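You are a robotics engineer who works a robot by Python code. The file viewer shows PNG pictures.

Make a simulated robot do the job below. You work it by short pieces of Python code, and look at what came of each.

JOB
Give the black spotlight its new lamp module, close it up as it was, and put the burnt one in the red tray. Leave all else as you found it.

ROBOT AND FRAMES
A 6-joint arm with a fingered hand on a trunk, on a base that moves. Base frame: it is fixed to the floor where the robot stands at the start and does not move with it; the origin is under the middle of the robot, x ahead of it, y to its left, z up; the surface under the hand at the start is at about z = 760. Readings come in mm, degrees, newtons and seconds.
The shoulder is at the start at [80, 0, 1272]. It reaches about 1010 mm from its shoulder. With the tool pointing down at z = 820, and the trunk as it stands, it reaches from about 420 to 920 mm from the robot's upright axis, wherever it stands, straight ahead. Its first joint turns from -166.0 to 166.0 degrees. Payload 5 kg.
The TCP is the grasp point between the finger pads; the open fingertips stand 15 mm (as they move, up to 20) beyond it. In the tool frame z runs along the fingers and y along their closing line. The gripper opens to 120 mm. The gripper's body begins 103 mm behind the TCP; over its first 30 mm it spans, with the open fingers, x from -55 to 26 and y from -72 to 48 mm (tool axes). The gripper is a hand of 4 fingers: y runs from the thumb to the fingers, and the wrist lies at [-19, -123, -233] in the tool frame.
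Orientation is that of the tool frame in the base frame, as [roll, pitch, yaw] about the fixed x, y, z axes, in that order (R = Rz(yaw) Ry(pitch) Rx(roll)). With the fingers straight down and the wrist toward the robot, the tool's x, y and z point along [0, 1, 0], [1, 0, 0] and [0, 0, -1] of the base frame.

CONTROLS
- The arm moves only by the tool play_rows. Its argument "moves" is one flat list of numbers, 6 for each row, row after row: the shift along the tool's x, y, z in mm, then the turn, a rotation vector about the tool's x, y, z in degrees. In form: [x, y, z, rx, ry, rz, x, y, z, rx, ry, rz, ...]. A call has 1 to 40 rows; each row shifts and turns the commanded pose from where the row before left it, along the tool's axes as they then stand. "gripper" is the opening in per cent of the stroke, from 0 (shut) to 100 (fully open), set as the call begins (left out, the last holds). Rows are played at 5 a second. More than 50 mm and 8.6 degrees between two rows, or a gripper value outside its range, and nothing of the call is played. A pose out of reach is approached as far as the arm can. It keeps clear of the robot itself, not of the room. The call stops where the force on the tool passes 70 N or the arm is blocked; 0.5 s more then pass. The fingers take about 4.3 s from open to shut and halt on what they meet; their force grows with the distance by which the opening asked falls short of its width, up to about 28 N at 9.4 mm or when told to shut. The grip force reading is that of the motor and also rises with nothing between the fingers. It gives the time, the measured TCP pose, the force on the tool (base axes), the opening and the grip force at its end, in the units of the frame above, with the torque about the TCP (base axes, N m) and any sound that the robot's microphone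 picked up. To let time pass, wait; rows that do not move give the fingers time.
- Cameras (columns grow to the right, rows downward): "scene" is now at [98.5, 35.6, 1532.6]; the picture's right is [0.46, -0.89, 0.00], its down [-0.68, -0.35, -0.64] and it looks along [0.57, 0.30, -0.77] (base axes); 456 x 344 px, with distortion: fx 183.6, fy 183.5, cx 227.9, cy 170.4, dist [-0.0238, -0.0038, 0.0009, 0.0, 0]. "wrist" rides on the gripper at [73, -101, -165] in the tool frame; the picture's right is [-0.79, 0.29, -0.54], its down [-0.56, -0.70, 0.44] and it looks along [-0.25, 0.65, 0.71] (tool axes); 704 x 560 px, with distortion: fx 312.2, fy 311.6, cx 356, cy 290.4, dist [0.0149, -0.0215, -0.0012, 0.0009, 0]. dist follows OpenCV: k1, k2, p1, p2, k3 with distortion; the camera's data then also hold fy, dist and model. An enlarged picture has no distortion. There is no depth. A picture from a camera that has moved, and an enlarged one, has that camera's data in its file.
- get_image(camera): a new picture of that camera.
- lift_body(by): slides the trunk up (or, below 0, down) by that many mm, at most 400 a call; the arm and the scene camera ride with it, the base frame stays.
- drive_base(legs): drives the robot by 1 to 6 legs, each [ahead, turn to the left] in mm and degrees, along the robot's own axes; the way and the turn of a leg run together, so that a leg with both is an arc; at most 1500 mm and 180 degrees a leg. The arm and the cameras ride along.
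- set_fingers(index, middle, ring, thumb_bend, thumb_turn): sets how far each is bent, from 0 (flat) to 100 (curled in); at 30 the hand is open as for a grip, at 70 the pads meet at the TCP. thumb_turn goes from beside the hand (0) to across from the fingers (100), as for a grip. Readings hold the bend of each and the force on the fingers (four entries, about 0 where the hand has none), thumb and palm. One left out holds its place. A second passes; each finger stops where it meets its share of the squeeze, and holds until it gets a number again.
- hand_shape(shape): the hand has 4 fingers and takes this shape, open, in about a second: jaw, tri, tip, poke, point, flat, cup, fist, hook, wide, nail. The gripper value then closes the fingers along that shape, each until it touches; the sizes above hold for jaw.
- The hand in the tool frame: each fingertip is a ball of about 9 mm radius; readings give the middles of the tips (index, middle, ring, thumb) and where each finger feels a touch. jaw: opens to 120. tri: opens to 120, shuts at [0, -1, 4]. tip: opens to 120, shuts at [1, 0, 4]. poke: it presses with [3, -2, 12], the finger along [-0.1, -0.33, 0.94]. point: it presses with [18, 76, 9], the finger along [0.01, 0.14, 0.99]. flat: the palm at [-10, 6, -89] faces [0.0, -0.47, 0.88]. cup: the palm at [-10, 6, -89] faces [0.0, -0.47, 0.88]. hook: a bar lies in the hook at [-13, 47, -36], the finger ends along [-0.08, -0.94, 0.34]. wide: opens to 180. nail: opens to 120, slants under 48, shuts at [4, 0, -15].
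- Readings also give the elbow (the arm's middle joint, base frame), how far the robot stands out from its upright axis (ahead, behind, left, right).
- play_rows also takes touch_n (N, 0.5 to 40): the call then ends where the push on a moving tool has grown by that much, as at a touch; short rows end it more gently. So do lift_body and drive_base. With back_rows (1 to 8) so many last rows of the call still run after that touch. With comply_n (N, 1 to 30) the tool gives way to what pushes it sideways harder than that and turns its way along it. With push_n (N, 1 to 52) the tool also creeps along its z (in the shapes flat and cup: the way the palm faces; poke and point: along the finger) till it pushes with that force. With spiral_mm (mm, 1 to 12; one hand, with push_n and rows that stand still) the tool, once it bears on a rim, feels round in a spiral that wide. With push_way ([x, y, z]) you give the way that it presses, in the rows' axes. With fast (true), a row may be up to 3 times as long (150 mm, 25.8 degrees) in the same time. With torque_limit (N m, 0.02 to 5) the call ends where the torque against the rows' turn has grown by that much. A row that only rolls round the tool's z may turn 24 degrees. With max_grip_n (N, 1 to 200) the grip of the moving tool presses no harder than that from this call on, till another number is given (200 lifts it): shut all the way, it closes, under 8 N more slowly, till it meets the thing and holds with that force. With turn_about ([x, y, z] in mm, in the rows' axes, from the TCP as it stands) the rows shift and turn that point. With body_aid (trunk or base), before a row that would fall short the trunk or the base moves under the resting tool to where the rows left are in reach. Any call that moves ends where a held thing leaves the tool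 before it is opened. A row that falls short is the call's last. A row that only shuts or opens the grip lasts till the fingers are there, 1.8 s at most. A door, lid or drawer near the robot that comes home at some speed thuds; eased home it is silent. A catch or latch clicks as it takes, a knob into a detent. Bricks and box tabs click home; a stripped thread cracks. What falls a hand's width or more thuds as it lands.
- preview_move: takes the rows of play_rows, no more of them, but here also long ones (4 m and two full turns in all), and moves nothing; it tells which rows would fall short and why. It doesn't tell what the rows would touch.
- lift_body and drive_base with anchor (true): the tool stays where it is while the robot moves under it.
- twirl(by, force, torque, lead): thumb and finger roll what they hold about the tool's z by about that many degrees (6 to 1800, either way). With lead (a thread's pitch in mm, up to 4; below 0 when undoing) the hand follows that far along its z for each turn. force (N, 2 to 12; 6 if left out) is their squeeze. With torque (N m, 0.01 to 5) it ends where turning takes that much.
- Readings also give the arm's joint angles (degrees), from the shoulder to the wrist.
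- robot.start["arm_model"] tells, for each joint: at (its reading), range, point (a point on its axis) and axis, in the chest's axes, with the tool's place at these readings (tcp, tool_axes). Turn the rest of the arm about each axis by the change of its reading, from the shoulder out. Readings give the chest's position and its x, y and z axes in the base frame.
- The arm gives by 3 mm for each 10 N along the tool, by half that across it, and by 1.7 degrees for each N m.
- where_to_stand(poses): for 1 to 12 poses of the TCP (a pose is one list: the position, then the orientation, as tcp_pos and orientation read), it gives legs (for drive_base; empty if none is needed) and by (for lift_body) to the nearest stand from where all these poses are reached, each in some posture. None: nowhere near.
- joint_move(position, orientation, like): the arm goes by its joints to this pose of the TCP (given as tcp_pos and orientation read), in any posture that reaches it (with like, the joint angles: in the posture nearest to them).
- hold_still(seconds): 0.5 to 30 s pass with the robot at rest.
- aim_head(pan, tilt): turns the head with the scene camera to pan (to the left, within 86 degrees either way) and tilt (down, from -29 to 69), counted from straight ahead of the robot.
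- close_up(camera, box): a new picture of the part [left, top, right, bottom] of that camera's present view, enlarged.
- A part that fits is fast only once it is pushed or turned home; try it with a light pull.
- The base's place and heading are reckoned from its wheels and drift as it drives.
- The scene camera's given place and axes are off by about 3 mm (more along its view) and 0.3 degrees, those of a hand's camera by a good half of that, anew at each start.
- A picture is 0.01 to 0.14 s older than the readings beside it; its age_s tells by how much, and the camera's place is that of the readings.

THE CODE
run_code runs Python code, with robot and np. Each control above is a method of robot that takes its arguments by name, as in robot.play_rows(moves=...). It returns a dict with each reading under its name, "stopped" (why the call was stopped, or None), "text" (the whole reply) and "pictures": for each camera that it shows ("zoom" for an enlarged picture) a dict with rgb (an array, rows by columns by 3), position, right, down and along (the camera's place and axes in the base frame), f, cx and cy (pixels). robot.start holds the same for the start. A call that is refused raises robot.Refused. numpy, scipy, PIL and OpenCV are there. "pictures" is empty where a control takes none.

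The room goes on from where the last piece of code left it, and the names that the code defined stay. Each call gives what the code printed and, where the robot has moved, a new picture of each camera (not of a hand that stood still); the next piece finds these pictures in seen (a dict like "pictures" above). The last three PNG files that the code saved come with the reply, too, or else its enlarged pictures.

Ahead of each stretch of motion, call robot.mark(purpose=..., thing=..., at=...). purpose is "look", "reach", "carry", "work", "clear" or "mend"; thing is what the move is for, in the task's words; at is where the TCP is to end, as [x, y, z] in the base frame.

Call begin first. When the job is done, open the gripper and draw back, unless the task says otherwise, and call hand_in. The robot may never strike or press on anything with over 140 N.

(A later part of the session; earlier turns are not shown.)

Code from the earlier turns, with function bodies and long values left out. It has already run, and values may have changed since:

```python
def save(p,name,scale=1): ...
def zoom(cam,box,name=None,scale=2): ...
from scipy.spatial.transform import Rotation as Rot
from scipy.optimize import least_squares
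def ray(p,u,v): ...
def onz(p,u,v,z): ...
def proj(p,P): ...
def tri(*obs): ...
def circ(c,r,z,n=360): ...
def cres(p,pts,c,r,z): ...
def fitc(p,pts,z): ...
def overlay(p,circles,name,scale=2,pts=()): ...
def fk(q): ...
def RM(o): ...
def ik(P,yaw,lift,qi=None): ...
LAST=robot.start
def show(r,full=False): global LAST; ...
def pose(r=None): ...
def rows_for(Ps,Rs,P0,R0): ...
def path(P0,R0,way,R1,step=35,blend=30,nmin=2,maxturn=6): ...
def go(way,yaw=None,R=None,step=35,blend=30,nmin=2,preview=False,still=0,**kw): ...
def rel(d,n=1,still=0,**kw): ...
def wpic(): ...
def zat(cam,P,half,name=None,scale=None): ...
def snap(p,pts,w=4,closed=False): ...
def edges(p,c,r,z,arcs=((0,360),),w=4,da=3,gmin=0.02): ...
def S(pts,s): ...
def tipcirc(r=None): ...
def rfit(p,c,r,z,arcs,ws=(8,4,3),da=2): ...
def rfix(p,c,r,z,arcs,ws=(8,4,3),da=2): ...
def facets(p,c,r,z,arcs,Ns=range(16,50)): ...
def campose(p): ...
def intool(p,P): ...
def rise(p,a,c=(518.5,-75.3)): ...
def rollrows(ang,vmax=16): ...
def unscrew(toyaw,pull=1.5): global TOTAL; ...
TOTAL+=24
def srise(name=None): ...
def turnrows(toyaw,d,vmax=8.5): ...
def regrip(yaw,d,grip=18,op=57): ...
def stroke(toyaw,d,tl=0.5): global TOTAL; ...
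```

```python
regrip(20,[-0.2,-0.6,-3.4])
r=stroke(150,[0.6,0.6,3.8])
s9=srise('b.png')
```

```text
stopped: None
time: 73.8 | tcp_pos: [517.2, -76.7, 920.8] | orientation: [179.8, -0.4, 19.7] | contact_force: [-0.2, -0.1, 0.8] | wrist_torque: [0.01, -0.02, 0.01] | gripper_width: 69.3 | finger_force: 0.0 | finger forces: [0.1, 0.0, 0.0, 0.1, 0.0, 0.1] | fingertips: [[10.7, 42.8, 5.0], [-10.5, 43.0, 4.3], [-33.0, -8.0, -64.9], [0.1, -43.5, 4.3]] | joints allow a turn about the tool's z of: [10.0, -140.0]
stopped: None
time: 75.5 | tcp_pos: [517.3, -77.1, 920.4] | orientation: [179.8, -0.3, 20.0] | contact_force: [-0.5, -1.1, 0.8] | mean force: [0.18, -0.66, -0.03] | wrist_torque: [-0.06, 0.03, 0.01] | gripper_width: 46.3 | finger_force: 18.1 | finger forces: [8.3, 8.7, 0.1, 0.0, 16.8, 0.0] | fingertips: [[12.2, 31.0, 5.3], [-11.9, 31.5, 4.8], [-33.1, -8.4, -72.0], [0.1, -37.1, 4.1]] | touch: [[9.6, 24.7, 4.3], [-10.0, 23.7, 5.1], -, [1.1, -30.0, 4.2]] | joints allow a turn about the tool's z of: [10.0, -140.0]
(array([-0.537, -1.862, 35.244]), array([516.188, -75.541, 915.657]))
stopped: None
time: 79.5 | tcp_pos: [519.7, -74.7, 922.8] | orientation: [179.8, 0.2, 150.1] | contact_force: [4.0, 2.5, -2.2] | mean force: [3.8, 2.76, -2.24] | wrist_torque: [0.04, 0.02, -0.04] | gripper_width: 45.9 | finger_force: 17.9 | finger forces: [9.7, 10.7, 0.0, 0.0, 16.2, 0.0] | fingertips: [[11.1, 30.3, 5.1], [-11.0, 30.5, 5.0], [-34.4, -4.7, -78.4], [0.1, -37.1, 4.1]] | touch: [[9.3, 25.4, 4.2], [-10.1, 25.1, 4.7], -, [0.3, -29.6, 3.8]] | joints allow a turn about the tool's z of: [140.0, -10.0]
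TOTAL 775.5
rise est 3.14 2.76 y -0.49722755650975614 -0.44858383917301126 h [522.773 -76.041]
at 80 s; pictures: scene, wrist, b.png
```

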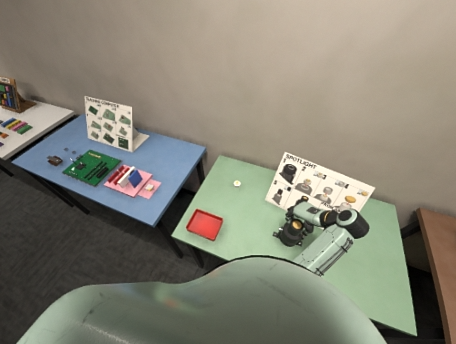

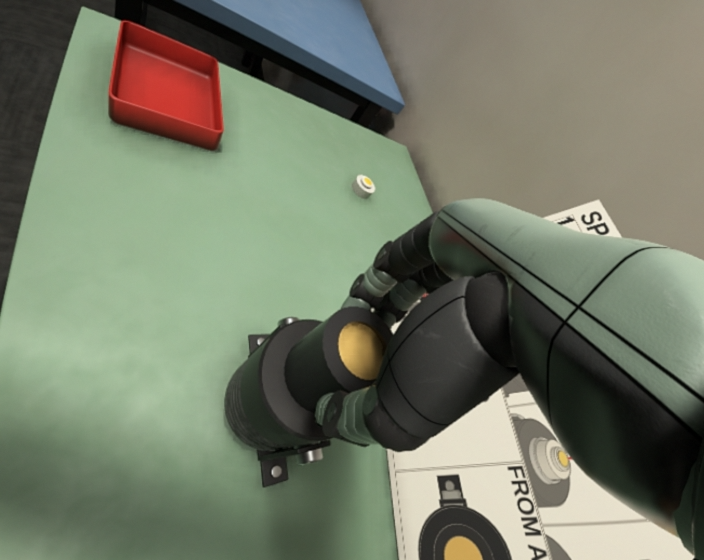

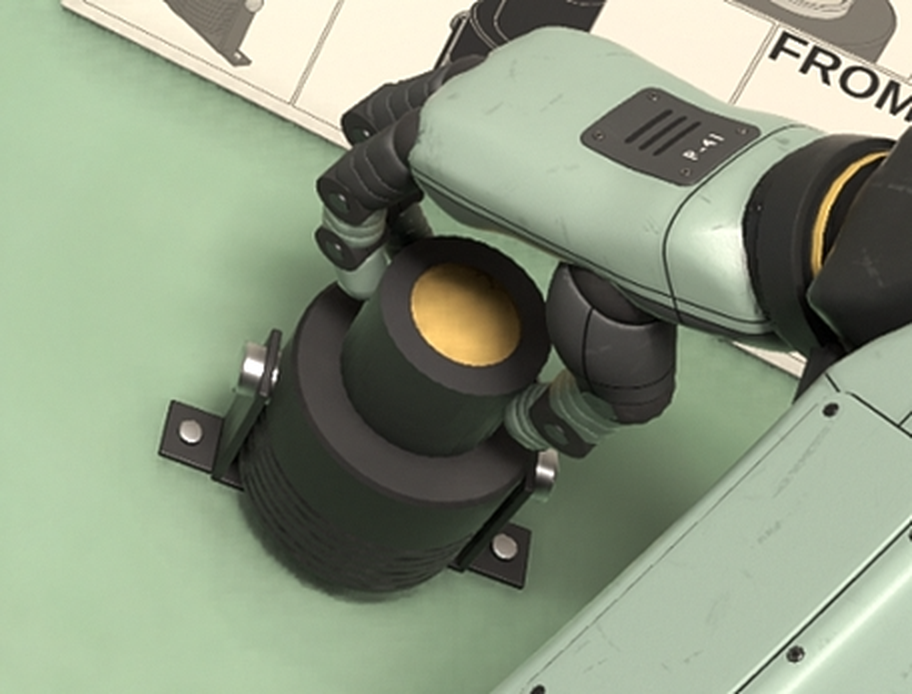

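```python
def srise(name=None,exp=None):
    p=zat('scene',[521,-77,920],36,name);e=TOTAL/240 if exp is None else exp
    h=rfix(p,(523,-76),42.7,880,[(100,220)],ws=(2,2,2),da=1)[0]
    i=rfix(p,h+[.545*e,-.15*e],18.3,936,[(60,250)],ws=(5,2,2),da=1)[0];b=rfix(p,h+[.5*e,-.14*e],28.5,880,[(100,220)],ws=(4,2,2),da=1)[0]
    v=(i[0]-h[0]-.105)/.545
    print('rise est',round(v,2),round((b[0]-h[0]-.23)/.5,2),'thread',round(e,2),'y',round(i[1]-h[1],2),round(b[1]-h[1],2));return v
for k in range(3):
    regrip(20,[0.0 if k==0 else -0.6,0.0 if k==0 else -0.6,-3.3])
    r=stroke(150,[0.6,0.6,4.2])
    v=srise('b.png')
    if r['stopped'] or abs(v-TOTAL/240)>0.6 or r['mean force'][2]>-1.5: break
w9=zat('wrist',[521,-77,905],110,'a.png')
```

```text
stopped: None
time: 84.4 | tcp_pos: [518.8, -74.6, 921.2] | orientation: [179.5, -0.3, 20.0] | contact_force: [-0.7, 0.3, -0.8] | wrist_torque: [0.0, -0.01, 0.02] | gripper_width: 68.5 | finger_force: 0.0 | finger forces: [0.0, 0.0, 0.0, 0.1, 0.0, 0.0] | fingertips: [[11.3, 42.5, 5.0], [-11.5, 42.9, 4.6], [-32.9, -7.3, -66.0], [0.0, -43.8, 4.1]] | joints allow a turn about the tool's z of: [10.0, -140.0]
stopped: None
time: 86.1 | tcp_pos: [519.2, -75.7, 921.6] | orientation: [179.8, -0.1, 19.9] | contact_force: [-1.0, -1.7, 0.3] | mean force: [0.21, -0.82, 0.0] | wrist_torque: [-0.01, -0.06, -0.03] | gripper_width: 48.0 | finger_force: 17.4 | finger forces: [7.9, 10.0, 0.0, 0.0, 17.2, 0.0] | fingertips: [[10.9, 32.1, 4.7], [-11.2, 32.9, 4.9], [-32.8, -7.6, -73.1], [-0.1, -36.2, 3.2]] | touch: [[9.3, 25.5, 4.5], [-9.3, 26.5, 4.9], -, [-0.3, -28.2, 2.5]] | joints allow a turn about the tool's z of: [10.0, -140.0]
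(array([-1.361, -0.961, 35.261]), array([517.605, -75.271, 917.328]))
stopped: None
time: 90.0 | tcp_pos: [519.3, -74.1, 922.7] | orientation: [180.0, 0.5, 150.3] | contact_force: [-2.6, 2.6, -5.2] | mean force: [-2.73, 2.65, -5.52] | wrist_torque: [0.13, -0.04, -0.01] | gripper_width: 46.5 | finger_force: 18.5 | finger forces: [8.5, 8.3, 0.0, 0.1, 16.1, 0.0] | fingertips: [[12.7, 30.5, 5.2], [-12.4, 32.4, 5.5], [-32.6, -5.7, -77.8], [2.0, -36.3, 3.3]] | touch: [[8.5, 25.6, 5.2], [-9.2, 25.6, 5.4], -, [1.7, -28.0, 3.3]] | joints allow a turn about the tool's z of: [140.0, -10.0]
TOTAL 905.9
rise est 3.73 3.18 thread 3.77 y -0.59 -0.55
stopped: None
time: 94.8 | tcp_pos: [518.0, -75.5, 921.7] | orientation: [179.6, 0.0, 19.4] | contact_force: [-0.2, -0.8, -0.5] | wrist_torque: [0.0, 0.0, 0.03] | gripper_width: 68.2 | finger_force: 0.1 | finger forces: [0.1, 0.1, 0.1, 0.0, 0.0, 0.1] | fingertips: [[9.9, 43.1, 4.4], [-11.9, 43.3, 4.9], [-32.9, -9.0, -65.8], [-0.2, -45.0, 3.6]] | joints allow a turn about the tool's z of: [10.0, -140.0]
stopped: None
time: 96.3 | tcp_pos: [517.6, -75.3, 921.3] | orientation: [179.7, 0.0, 19.7] | contact_force: [-0.1, 0.0, 1.2] | mean force: [-0.07, -0.19, 0.04] | wrist_torque: [0.06, 0.01, -0.05] | gripper_width: 48.2 | finger_force: 18.4 | finger forces: [9.2, 8.6, 0.1, 0.0, 18.0, 0.0] | fingertips: [[11.3, 32.9, 5.1], [-10.8, 32.6, 4.4], [-33.5, -7.8, -72.8], [0.2, -35.1, 3.6]] | touch: [[11.0, 25.6, 5.2], [-8.3, 26.3, 4.1], -, [0.8, -27.1, 3.7]] | joints allow a turn about the tool's z of: [10.0, -140.0]
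(array([ 0.698, -0.275, 34.828]), array([518.172, -74.827, 916.932]))
stopped: None
time: 100.2 | tcp_pos: [518.8, -75.6, 923.7] | orientation: [179.9, 0.5, 149.7] | contact_force: [-2.1, -0.7, -9.3] | mean force: [-1.81, 0.92, -9.59] | wrist_torque: [0.05, -0.03, -0.01] | gripper_width: 45.3 | finger_force: 17.2 | finger forces: [8.5, 7.4, 0.1, 0.0, 16.9, 0.1] | fingertips: [[11.3, 32.9, 5.1], [-12.4, 30.7, 4.8], [-32.7, -4.8, -78.8], [0.8, -35.6, 4.2]] | touch: [[11.6, 25.8, 4.8], [-9.5, 24.5, 4.9], -, [2.4, -29.5, 2.8]] | joints allow a turn about the tool's z of: [140.0, -10.0]
TOTAL 1035.9
rise est 4.35 3.62 thread 4.32 y -0.62 -0.62
stopped: None
time: 105.0 | tcp_pos: [519.3, -75.8, 924.0] | orientation: [179.6, -0.2, 20.0] | contact_force: [0.0, 0.1, 0.8] | wrist_torque: [-0.03, 0.0, 0.01] | gripper_width: 69.1 | finger_force: 0.0 | finger forces: [0.1, 0.0, 0.0, 0.0, 0.0, 0.1] | fingertips: [[11.0, 43.1, 5.2], [-11.6, 43.3, 5.0], [-32.8, -8.6, -65.7], [-0.5, -45.5, 4.4]] | joints allow a turn about the tool's z of: [10.0, -140.0]
stopped: None
time: 106.7 | tcp_pos: [519.4, -75.7, 923.9] | orientation: [179.7, -0.1, 20.1] | contact_force: [1.1, -0.6, -0.2] | mean force: [0.45, -0.76, 0.03] | wrist_torque: [-0.02, 0.02, -0.06] | gripper_width: 47.9 | finger_force: 18.1 | finger forces: [9.2, 9.9, 0.0, 0.1, 17.8, 0.0] | fingertips: [[11.1, 30.6, 6.2], [-9.9, 30.6, 4.5], [-33.2, -6.9, -71.7], [-0.3, -36.7, 3.2]] | touch: [[9.9, 25.4, 4.6], [-9.8, 25.1, 5.4], -, [-1.6, -30.2, 3.3]] | joints allow a turn about the tool's z of: [10.0, -140.0]
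(array([ 0.6  , -2.237, 34.475]), array([519.211, -73.413, 919.256]))
stopped: None
time: 110.6 | tcp_pos: [520.0, -74.6, 928.8] | orientation: [180.0, 0.5, 150.3] | contact_force: [0.6, -0.1, -0.4] | mean force: [-0.09, 0.21, -0.93] | wrist_torque: [0.0, 0.01, -0.02] | gripper_width: 46.6 | finger_force: 17.6 | finger forces: [8.3, 9.3, 0.1, 0.0, 17.5, 0.0] | fingertips: [[11.1, 30.6, 6.2], [-9.9, 30.6, 4.5], [-32.9, -5.1, -77.8], [0.8, -36.7, 3.5]] | touch: [[10.0, 24.5, 4.8], [-10.2, 24.6, 4.9], -, [0.1, -29.4, 3.6]] | joints allow a turn about the tool's z of: [140.0, -10.0]
TOTAL 1166.1000000000001
rise est 7.54 1.25 thread 4.86 y -2.58 -1.5
at 111 s; pictures: scene, wrist, b.png, a.png
```

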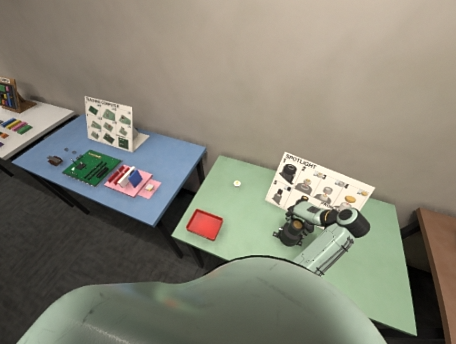

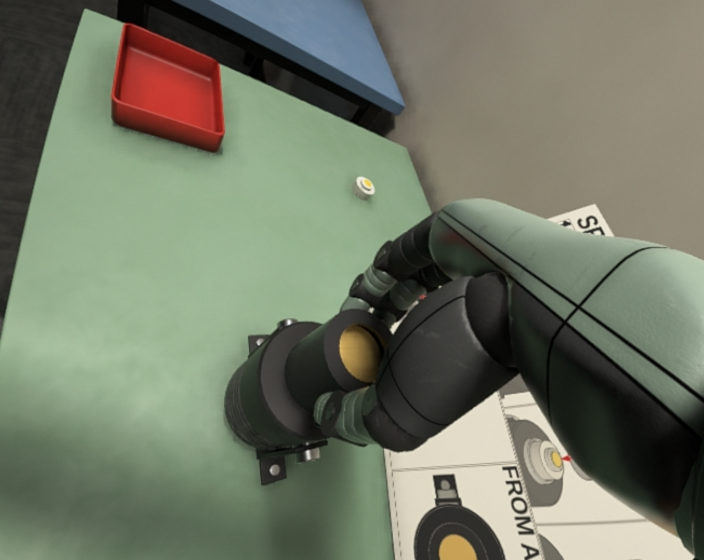

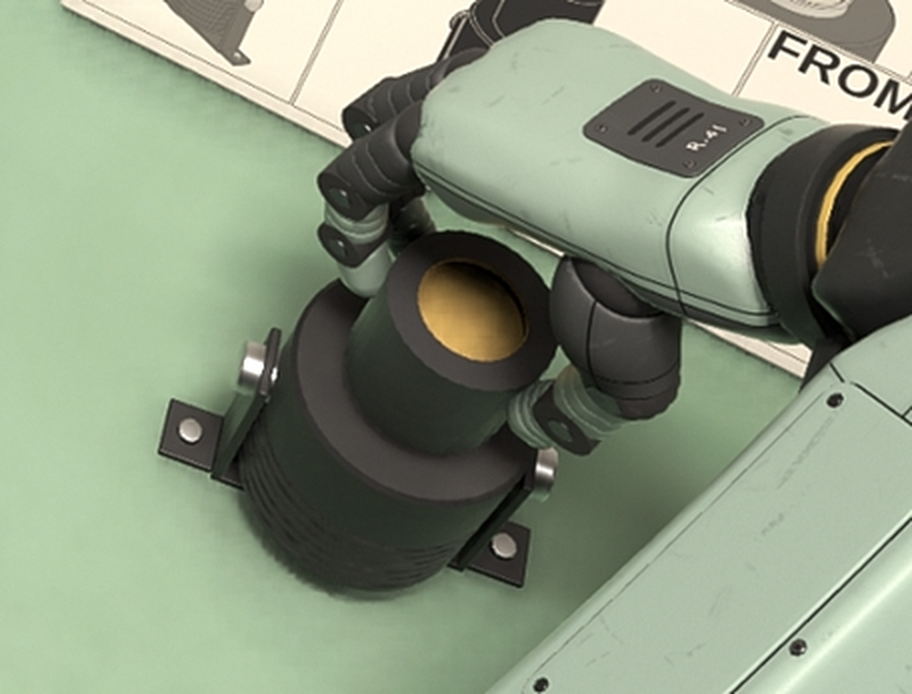

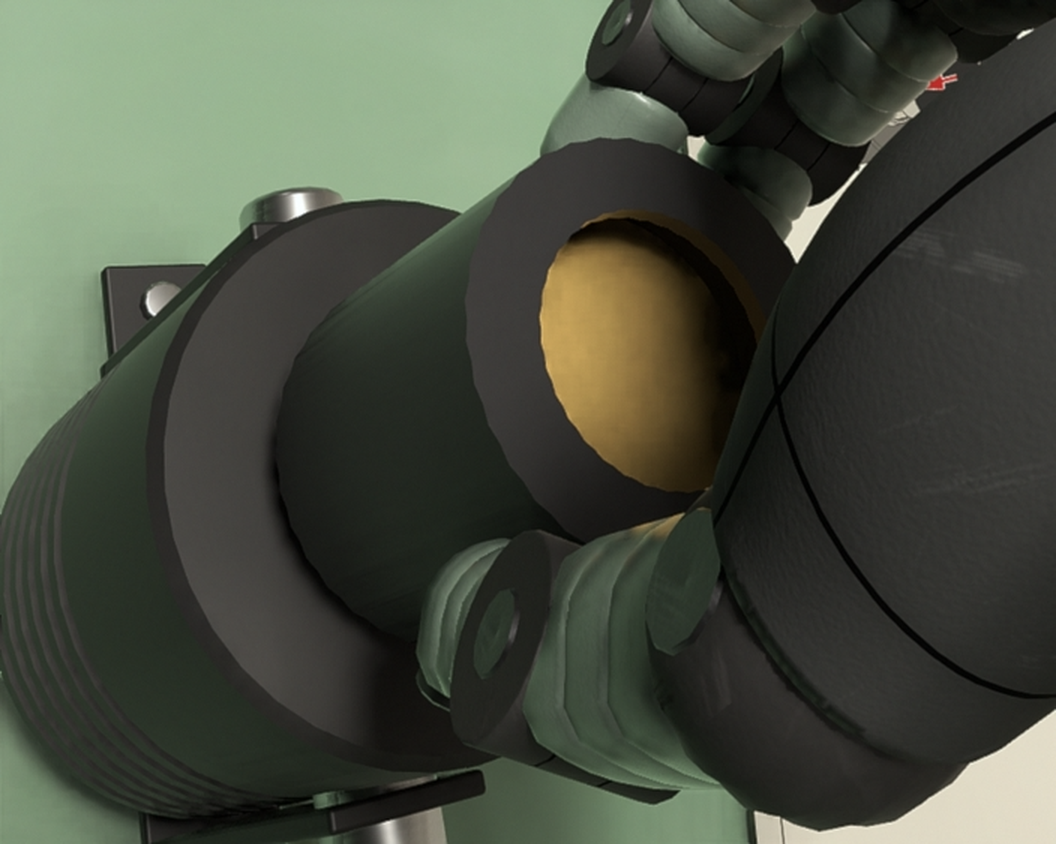

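```python
def fit3(p,c,r,z,arcs,ws=(10,5,3),da=1.5):
    "known radius: fit centre and height"
    q=np.array([c[0],c[1],z],float)
    for w in ws:
        e=edges(p,q[:2],r,q[2],arcs,w=w,da=da)
        o=np.array(p['position']);D=np.array([ray(p,u,v)[1] for u,v in e])
        def f(q):
            X=o+D*((q[2]-o[2])/D[:,2])[:,None];return np.hypot(X[:,0]-q[0],X[:,1]-q[1])-r
        s=least_squares(f,q,loss='soft_l1',f_scale=.1);q=s.x
    return q,round(float(np.median(np.abs(s.fun))),3),len(e)
a=20
print('h',fit3(w9,(518.3,-75.3),42.55,880,[(105+a,260+a)],ws=(5,3)),rfix(w9,(518.3,-75.3),42.55,880,[(135+a,250+a)],ws=(5,3)))
print('top',fit3(w9,(518.3,-75.3),28.4,945,[(0+a,230+a)]),rfix(w9,(518.3,-75.3),28.4,945,[(0+a,230+a)]))
print('bot',fit3(w9,(518.3,-75.3),28.4,889,[(115+a,255+a)]),rfix(w9,(518.3,-75.3),28.4,889,[(115+a,255+a)]))
s9=zat('scene',[521,-77,920],36)
print('scene h',rfix(s9,(523,-76),42.7,880,[(100,220)],ws=(2,2,2),da=1),'in',rfix(s9,(523,-76),18.3,945,[(90,250)],ws=(4,2,2),da=1),'bot',rfix(s9,(523,-76),28.5,889,[(100,220)],ws=(4,2,2),da=1))
print(campose(w9))
```

```text
h (array([518.441, -76.438, 879.559]), 0.038, 95) (array([518.309, -76.531]), 0.042, 55)
top (array([515.436, -77.332, 948.824]), 0.268, 60) (array([518.215, -74.75 ]), 0.228, 40)
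bot (array([518.922, -76.566, 884.675]), 0.108, 68) (array([517.911, -76.271]), 0.271, 34)
scene h (array([522.834, -76.086]), 0.03, 120) in (array([522.133, -77.39 ]), 0.042, 160) bot (array([519.25 , -76.418]), 0.16, 119)
(array([518.073, -76.318, 927.67 ]), array([-179.9  ,    0.373,  150.288]))
at 111 s; pictures: 149_zoom.png
```

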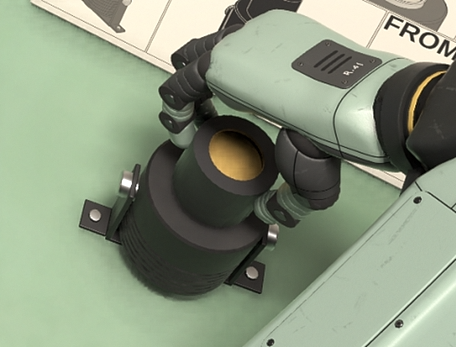

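```python
def fitp(p,pts,r,z0):
    o=np.array(p['position']);D=np.array([ray(p,u,v)[1] for u,v in pts]);c=fitc(p,pts,z0)[0]
    def f(q):
        X=o+D*((q[2]-o[2])/D[:,2])[:,None];return np.hypot(X[:,0]-q[0],X[:,1]-q[1])-r
    s=least_squares(f,[c[0],c[1],z0]);return s.x,round(float(np.abs(s.fun).max()),2)
t9=snap(w9,S([(467,310),(478,235),(512,180),(560,147),(612,138),(690,157),(750,205),(790,258),(480,400),(520,485),(570,533)],1.5))
b9=snap(w9,S([(276,440),(283,390),(305,340),(285,510),(305,560),(345,608),(395,636)],1.5))
q=fitp(w9,t9,28.4,944);print(q,fit3(w9,q[0][:2],28.4,q[0][2],[(20,250)],ws=(5,3)))
for z in (942,943,944,945): print(z,fitc(w9,t9,z),fitc(w9,b9,z-56))
```

```text
(array([518.518, -77.62 , 943.654]), 0.23) (array([518.4  , -77.659, 943.832]), 0.096, 146)
942 (array([519.779, -77.067,  28.714]), 0.23) (array([517.907, -76.94 ,  28.133]), 0.56)
943 (array([519.016, -77.401,  28.523]), 0.23) (array([517.36 , -77.184,  27.997]), 0.55)
944 (array([518.254, -77.734,  28.333]), 0.23) (array([516.813, -77.428,  27.861]), 0.55)
945 (array([517.491, -78.068,  28.142]), 0.23) (array([516.266, -77.672,  27.724]), 0.55)
at 111 s; pictures: none, as the robot has not moved
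```

```python
CAP_FREE=LAST
CAPSPOT=np.array([545.,150.])
robot.mark(purpose='carry',thing='black cap of the spotlight',at=[545,150,805])
P0,R0=pose();n=13;Ps=[];Rs=[];off=np.array([0,-1.8,0])
for i in range(1,n+1):
    u=i/n;R=R0@Rot.from_rotvec([0,0,20*u**1.5],degrees=True).as_matrix()
    Ps.append(P0+R0@off+np.array([.3,.9,0])*min(1,i/2)+[0,0,60*u]-R@off);Rs.append(R)
rows=rows_for(Ps,Rs,P0,R0)
t=robot.preview_move(moves=rows)['text'];print(t)
if t.startswith('every'):
    r=show(robot.play_rows(moves=rows+[0.]*6,touch_n=4))
    w10=zat('wrist',[518,-75,915],100,'a.png');s10=zat('scene',[521,-77,920],36,'b.png')
```

```text
every row is in reach
fingertips at the last pose, as now bent (base frame): [[537.0, -47.0, 984.0], [551.0, -64.0, 984.0], [537.0, -103.0, 1067.0], [491.0, -98.0, 985.0]]
stopped: None
time: 113.6 | tcp_pos: [520.7, -75.2, 988.8] | orientation: [179.9, 0.6, 130.1] | contact_force: [1.1, 0.3, -1.5] | wrist_torque: [0.03, 0.03, 0.02] | gripper_width: 46.6 | finger_force: 18.1 | finger forces: [8.4, 10.9, 0.1, 0.0, 18.7, 0.0] | fingertips: [[11.1, 30.6, 6.2], [-9.9, 30.6, 4.5], [-32.9, -5.1, -77.8], [-1.3, -36.6, 3.4]] | touch: [[8.8, 25.2, 4.8], [-9.8, 24.8, 4.9], -, [-2.3, -29.8, 3.6]] | joints allow a turn about the tool's z of: [110.0, -10.0]
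at 114 s; pictures: scene, wrist, a.png, b.png
```

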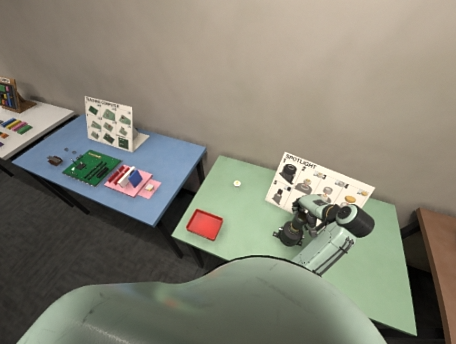

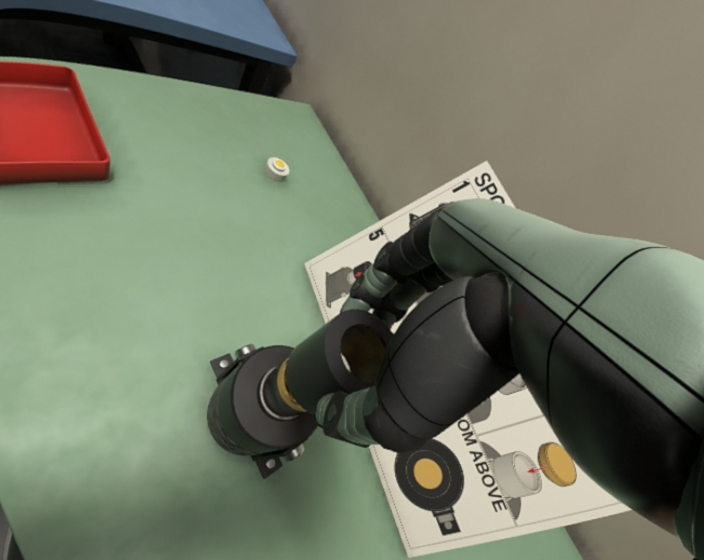

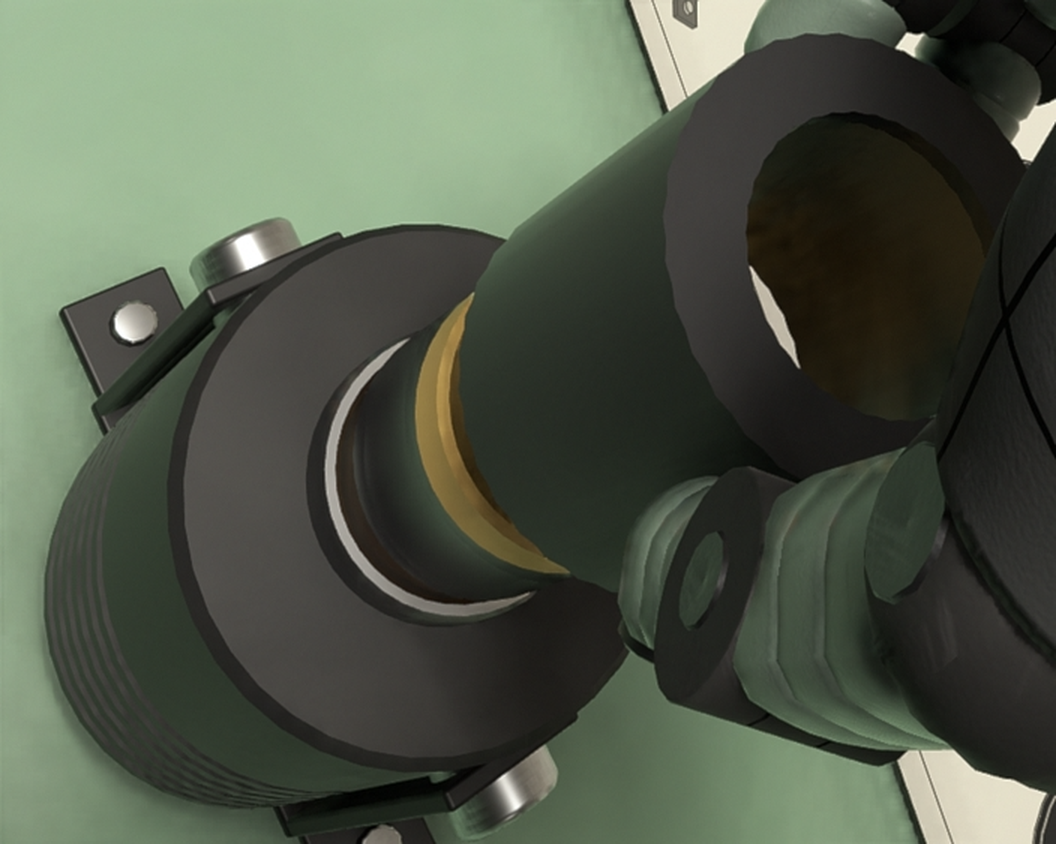

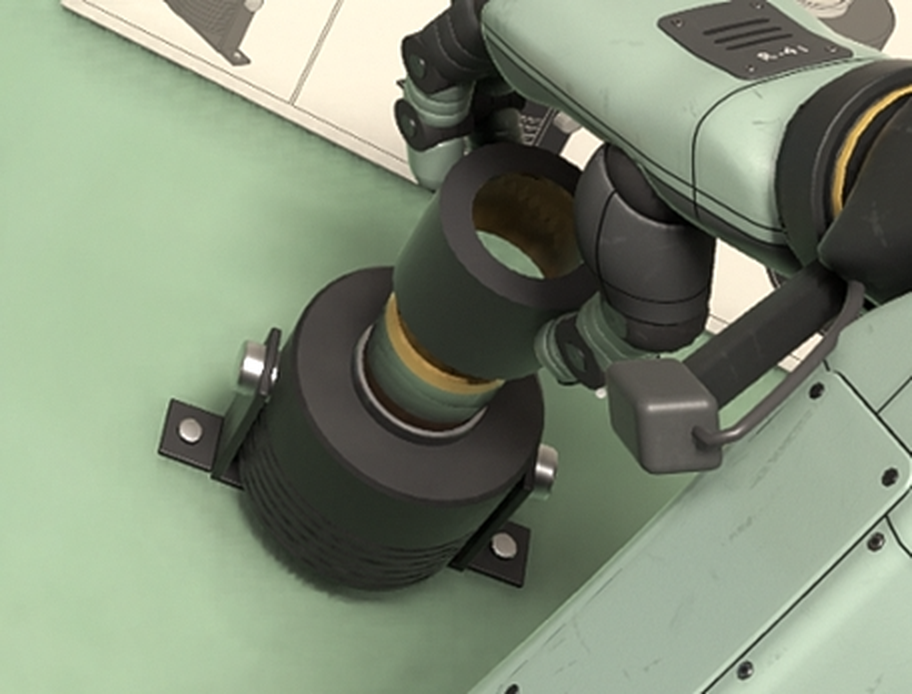

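```python
CAP_ABOVE=LAST
CAPSPOT=np.array([485.,160.])
robot.mark(purpose='carry',thing='black cap of the spotlight',at=[485,160,805])
r=go([[508,15,992],[485,160,930],[485,160,818]],blend=[40,70],step=38)
r=rel([0,0,-20],n=8,touch_n=2.5)
w11=zat('wrist',[485,160,795],90,'a.png');s11=zat('scene',[521,-77,905],30,'b.png')
```

```text
stopped: None
time: 116.5 | tcp_pos: [483.0, 159.9, 818.3] | orientation: [-180.0, -0.1, 130.1] | contact_force: [0.2, 0.0, -0.9] | wrist_torque: [-0.01, 0.05, 0.0] | gripper_width: 46.2 | finger_force: 18.4 | finger forces: [8.2, 10.1, 0.1, 0.0, 17.9, 0.0] | fingertips: [[11.1, 30.6, 6.2], [-9.9, 30.6, 4.5], [-32.9, -5.1, -77.8], [-0.3, -37.4, 2.6]] | touch: [[9.0, 25.1, 5.8], [-9.9, 25.3, 5.6], -, [-1.7, -30.3, 2.7]] | joints allow a turn about the tool's z of: [120.0, -90.0]
stopped: stopped in row 8: the force on the tool changed by as much as was asked; the commanded pose now lies on the row's line, as far along as the tool got
time: 118.5 | tcp_pos: [483.6, 161.8, 804.7] | orientation: [-180.0, 0.0, 130.1] | contact_force: [0.1, -0.2, -0.6] | wrist_torque: [-0.01, -0.03, 0.0] | gripper_width: 46.3 | finger_force: 18.5 | finger forces: [8.1, 10.6, 0.0, 0.1, 18.0, 0.0] | fingertips: [[11.1, 30.6, 6.2], [-9.9, 30.6, 4.5], [-32.9, -5.1, -77.8], [-0.3, -37.4, 2.6]] | touch: [[8.8, 24.6, 4.5], [-10.6, 24.3, 4.8], -, [-0.2, -29.6, 2.7]] | joints allow a turn about the tool's z of: [120.0, -90.0] | stopped in row 8: the force on the tool changed by as much as was asked; the commanded pose now lies on the row's line, as far along as the tool got
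at 119 s; pictures: scene, wrist, a.png, b.png
```

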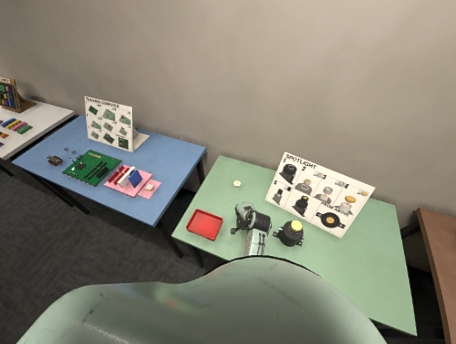

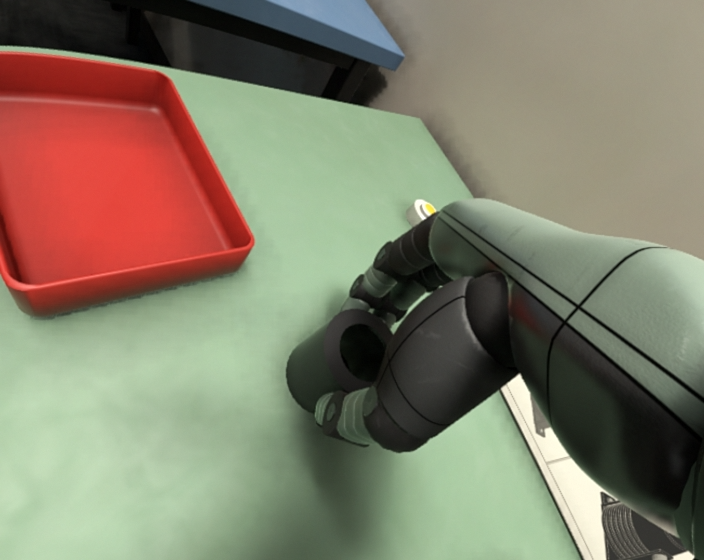

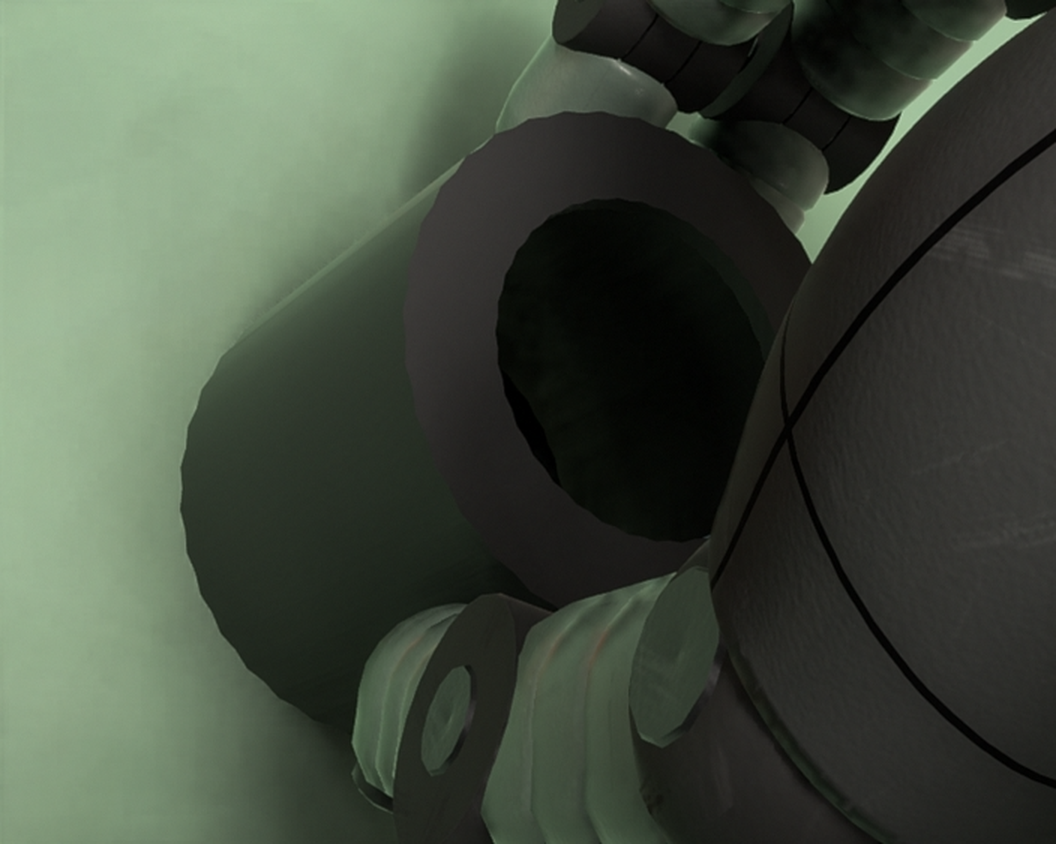

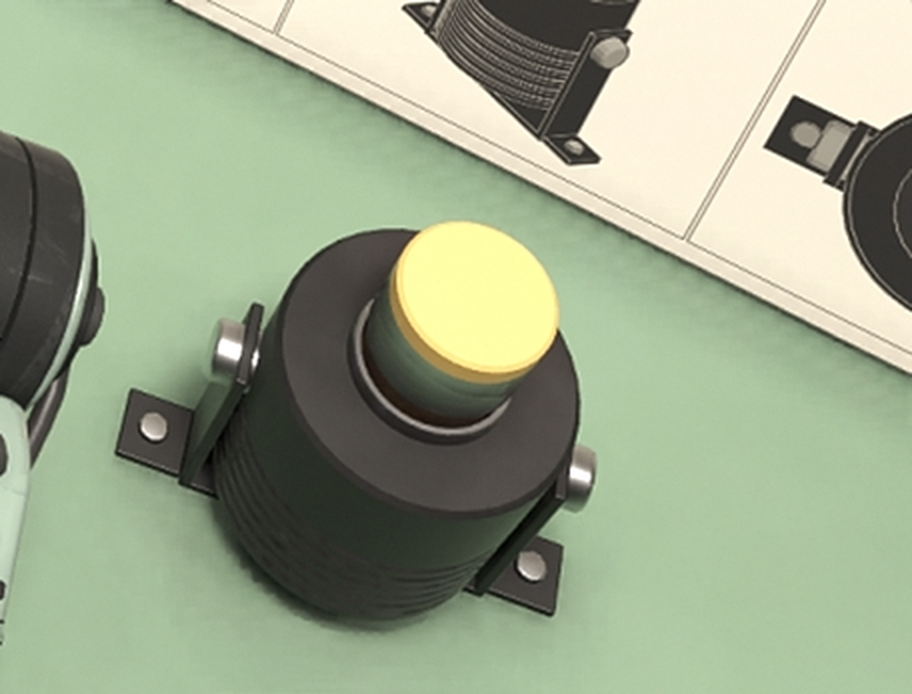

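```python
CAP_SET=LAST;print(campose(w11),tipcirc())
t11=snap(w11,S([(404,325),(418,230),(462,160),(525,121),(592,111),(680,135),(755,190),(808,258),(420,430),(470,530),(535,596)],1.5));print(fitp(w11,t11,28.4,821))
robot.mark(purpose='clear',thing='black cap of the spotlight',at=[484,161,860])
r=show(robot.play_rows(moves=[0.]*6,gripper=60))
robot.mark(purpose='reach',thing='reflector with the lens on it',at=[519,-74.8,915])
P,_=pose()
r=go([[P[0],P[1],900],[505,30,985],[519,-74.8,985],[519,-74.8,955]],blend=[50,45,28],step=38,still=1)
w12=zat('wrist',[518,-75,908],70,'a.png');s12=zat('scene',[521,-77,905],36,'b.png');s12c=zat('scene',[484,161,800],36,'c.png')
```

```text
(array([483.376, 161.125, 804.23 ]), array([179.886,  -0.129, 129.973])) (array([ 0.6  , -2.595, 34.816]), array([481.228, 160.587, 800.267]))
(array([483.24 , 159.532, 820.598]), 0.14)
stopped: None
time: 120.0 | tcp_pos: [483.3, 161.7, 804.7] | orientation: [-180.0, -0.1, 130.1] | contact_force: [0.1, 0.3, -0.4] | mean force: [-0.05, 0.08, -0.02] | wrist_torque: [0.01, 0.01, -0.03] | gripper_width: 72.4 | finger_force: 0.0 | finger forces: [0.1, 0.0, 0.1, 0.0, 0.1, 0.0] | fingertips: [[10.8, 45.6, 4.8], [-11.7, 44.6, 5.7], [-33.0, -7.9, -66.5], [-0.1, -45.6, 3.6]] | joints allow a turn about the tool's z of: [120.0, -90.0]
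stopped: None
time: 123.0 | tcp_pos: [519.8, -75.8, 954.5] | orientation: [-180.0, -0.1, 130.1] | contact_force: [0.2, -0.4, -0.9] | wrist_torque: [-0.02, 0.02, 0.04] | gripper_width: 72.4 | finger_force: 0.0 | finger forces: [0.0, 0.1, 0.0, 0.0, 0.0, 0.0] | fingertips: [[10.8, 45.6, 4.8], [-11.7, 44.6, 5.7], [-33.0, -7.9, -66.5], [-0.1, -45.6, 3.6]] | joints allow a turn about the tool's z of: [120.0, -20.0]
at 123 s; pictures: scene, wrist, a.png, b.png, c.png
```

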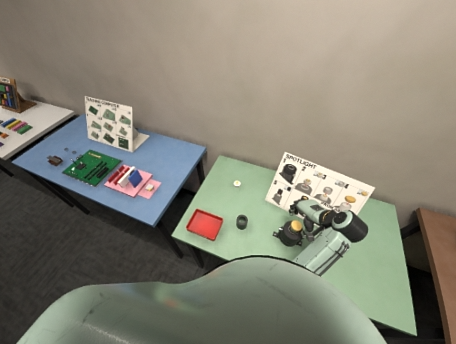

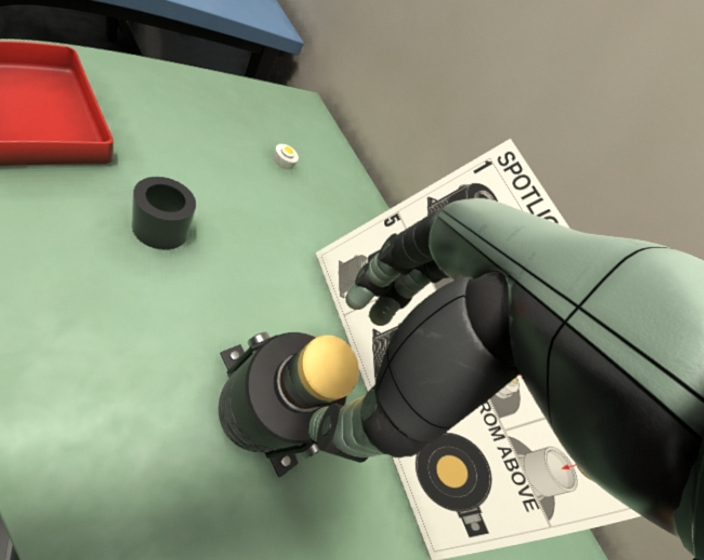

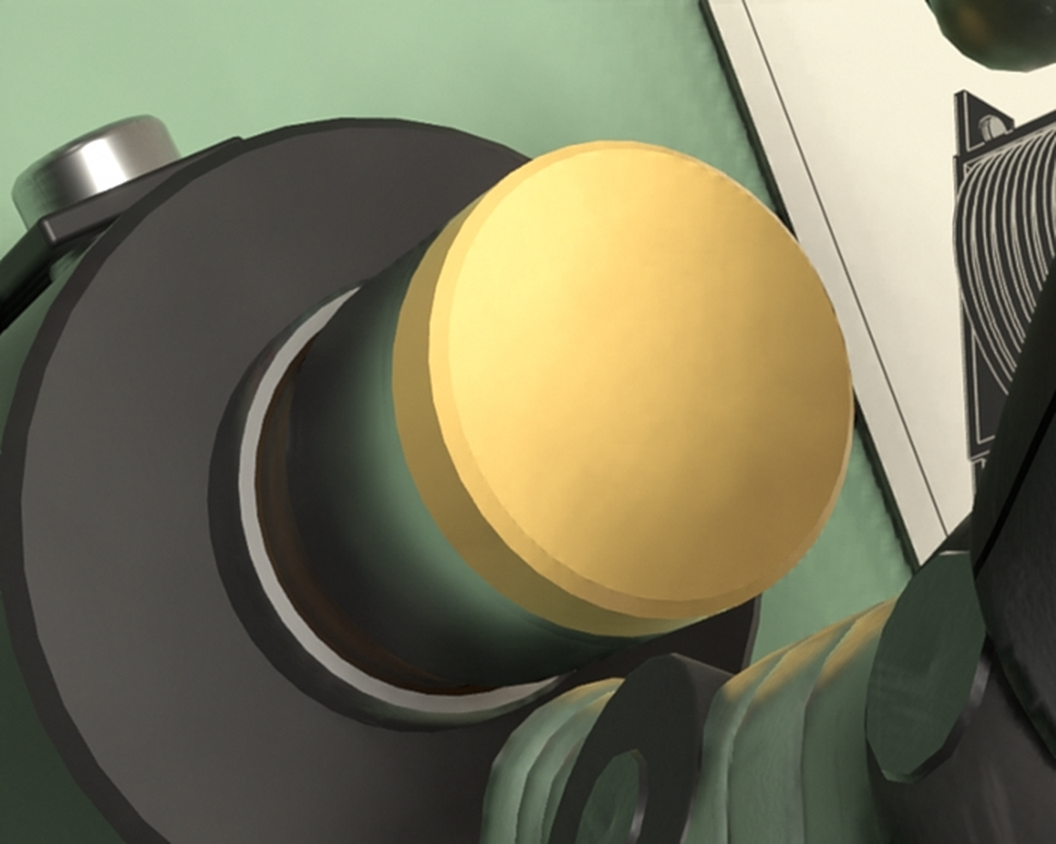

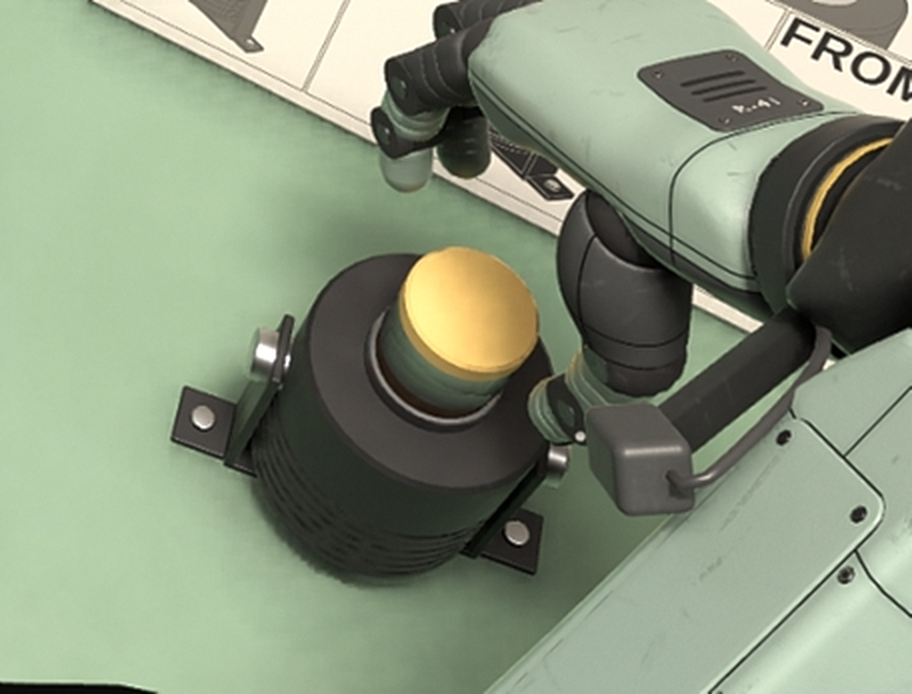

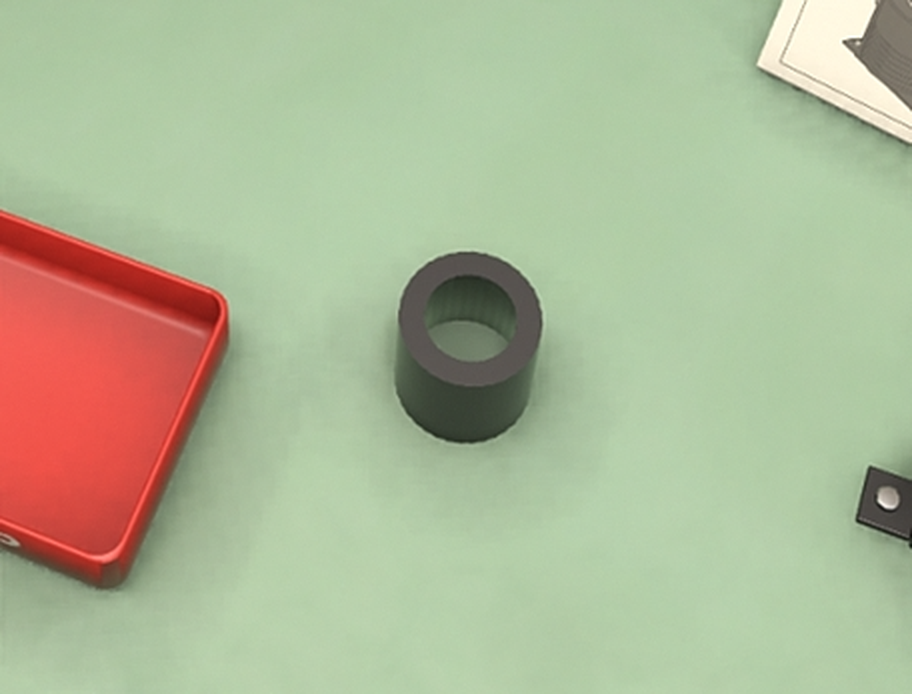

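```python
def fitrz(p,pts,c,r0,z0):
    o=np.array(p['position']);D=np.array([ray(p,u,v)[1] for u,v in pts])
    def f(q):
        X=o+D*((q[1]-o[2])/D[:,2])[:,None];return np.hypot(X[:,0]-c[0],X[:,1]-q[2])-q[0]
    s=least_squares(f,[r0,z0,c[1]]);return s.x,round(float(np.abs(s.fun).max()),2)
h=rfix(w12,(518.3,-75.3),42.6,880,[(105,220)],ws=(8,4,3));print(h,campose(w12));c=h[0]
L={'lens top':[(448,330),(462,255),(505,185),(465,445),(520,535),(590,587),(660,602),(730,590)],
'lens edge':[(429,350),(440,265),(480,197),(545,153),(620,140),(700,162),(780,222),(835,310),(853,400),(835,485),(780,570),(650,618),(560,593),(490,530),(445,440)],
'lens bot':[(392,380),(402,305),(428,248),(403,455),(440,530),(500,593),(570,628),(630,637)],
'refl bot':[(287,460),(295,395),(310,360),(298,535),(330,600),(380,655),(440,680),(485,683)],
'ring top out':[(239,480),(250,405),(285,340),(330,302),(250,560),(290,635),(350,690),(430,713),(490,707)],
'ring bot':[(207,500),(218,420),(250,365),(220,580),(260,655),(330,712),(420,731)]}
for k,v in L.items(): print(k,fitrz(w12,snap(w12,S(v,1.5),3),c,23,910))
```

```text
(array([518.329, -74.37 ]), 0.143, 18) (array([519.358, -77.211, 953.413]), array([179.971,  -0.18 , 130.166]))
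lens top (array([ 21.4  , 934.204, -76.228]), 0.48)
lens edge (array([ 22.171, 931.866, -76.422]), 0.62)
lens bot (array([ 22.25 , 924.093, -76.529]), 0.04)
refl bot (array([ 22.157, 898.25 , -76.733]), 0.22)
ring top out (array([ 22.866, 887.552, -76.602]), 0.04)
ring bot (array([ 23.581, 880.621, -76.581]), 0.05)
at 123 s; pictures: none, as the robot has not moved
```

```python
h=rfix(w12,(518.5,-76.5),42.6,880,[(105,220)],ws=(8,4,3));print(h);c=h[0]
for k,v in L.items(): print(k,fitrz(w12,snap(w12,S(v,1.5),3),c,23,910))
print('axis in tool',intool(w12,[*c,911]))
robot.mark(purpose='reach',thing='reflector with the lens on it',at=[519.5,-75,916])
r=rel([-0.2,0.8,-38.5],n=4,gripper=52,touch_n=4)
r=show(robot.play_rows(moves=[0.]*6*2,gripper=0,max_grip_n=10));print(tipcirc())
w13=zat('wrist',[518,-75,908],80,'a.png');s13=zat('scene',[521,-77,905],36,'b.png')
```

```text
(array([518.844, -76.651]), 0.032, 51)
lens top (array([ 21.49 , 933.424, -76.18 ]), 0.48)
lens edge (array([ 22.265, 931.077, -76.374]), 0.62)
lens bot (array([ 22.344, 923.271, -76.482]), 0.04)
refl bot (array([ 22.25 , 897.318, -76.688]), 0.22)
ring top out (array([ 22.962, 886.575, -76.556]), 0.04)
ring bot (array([ 23.68 , 879.615, -76.535]), 0.05)
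axis in tool [ 0.626 -0.053 42.416]
stopped: None
time: 125.0 | tcp_pos: [518.1, -74.8, 916.6] | orientation: [-180.0, -0.1, 130.1] | contact_force: [-0.2, 1.1, -0.5] | wrist_torque: [0.0, -0.01, 0.03] | gripper_width: 62.2 | finger_force: 0.0 | finger forces: [0.0, 0.0, 0.0, 0.0, 0.1, 0.1] | fingertips: [[10.8, 40.3, 3.9], [-10.9, 40.4, 4.7], [-32.3, -8.3, -65.1], [0.0, -40.3, 3.9]] | joints allow a turn about the tool's z of: [130.0, -30.0]
stopped: None
time: 127.1 | tcp_pos: [518.0, -74.6, 916.7] | orientation: [-180.0, -0.1, 130.1] | contact_force: [0.2, 0.5, 0.0] | mean force: [-0.05, 0.17, 0.18] | wrist_torque: [-0.02, -0.03, 0.01] | gripper_width: 36.8 | finger_force: 7.1 | finger forces: [5.2, 2.8, 0.1, 0.0, 7.7, 0.0] | fingertips: [[11.1, 26.0, 4.6], [-10.8, 26.2, 4.4], [-32.7, -6.9, -74.1], [-0.1, -31.1, 4.4]] | touch: [[10.3, 20.0, 5.8], [-9.2, 19.9, 3.9], -, [1.4, -22.8, 4.4]] | joints allow a turn about the tool's z of: [130.0, -30.0]
(array([-0.102, -1.451, 29.649]), array([516.95 , -75.607, 912.233]))
at 127 s; pictures: scene, wrist, a.png, b.png
```

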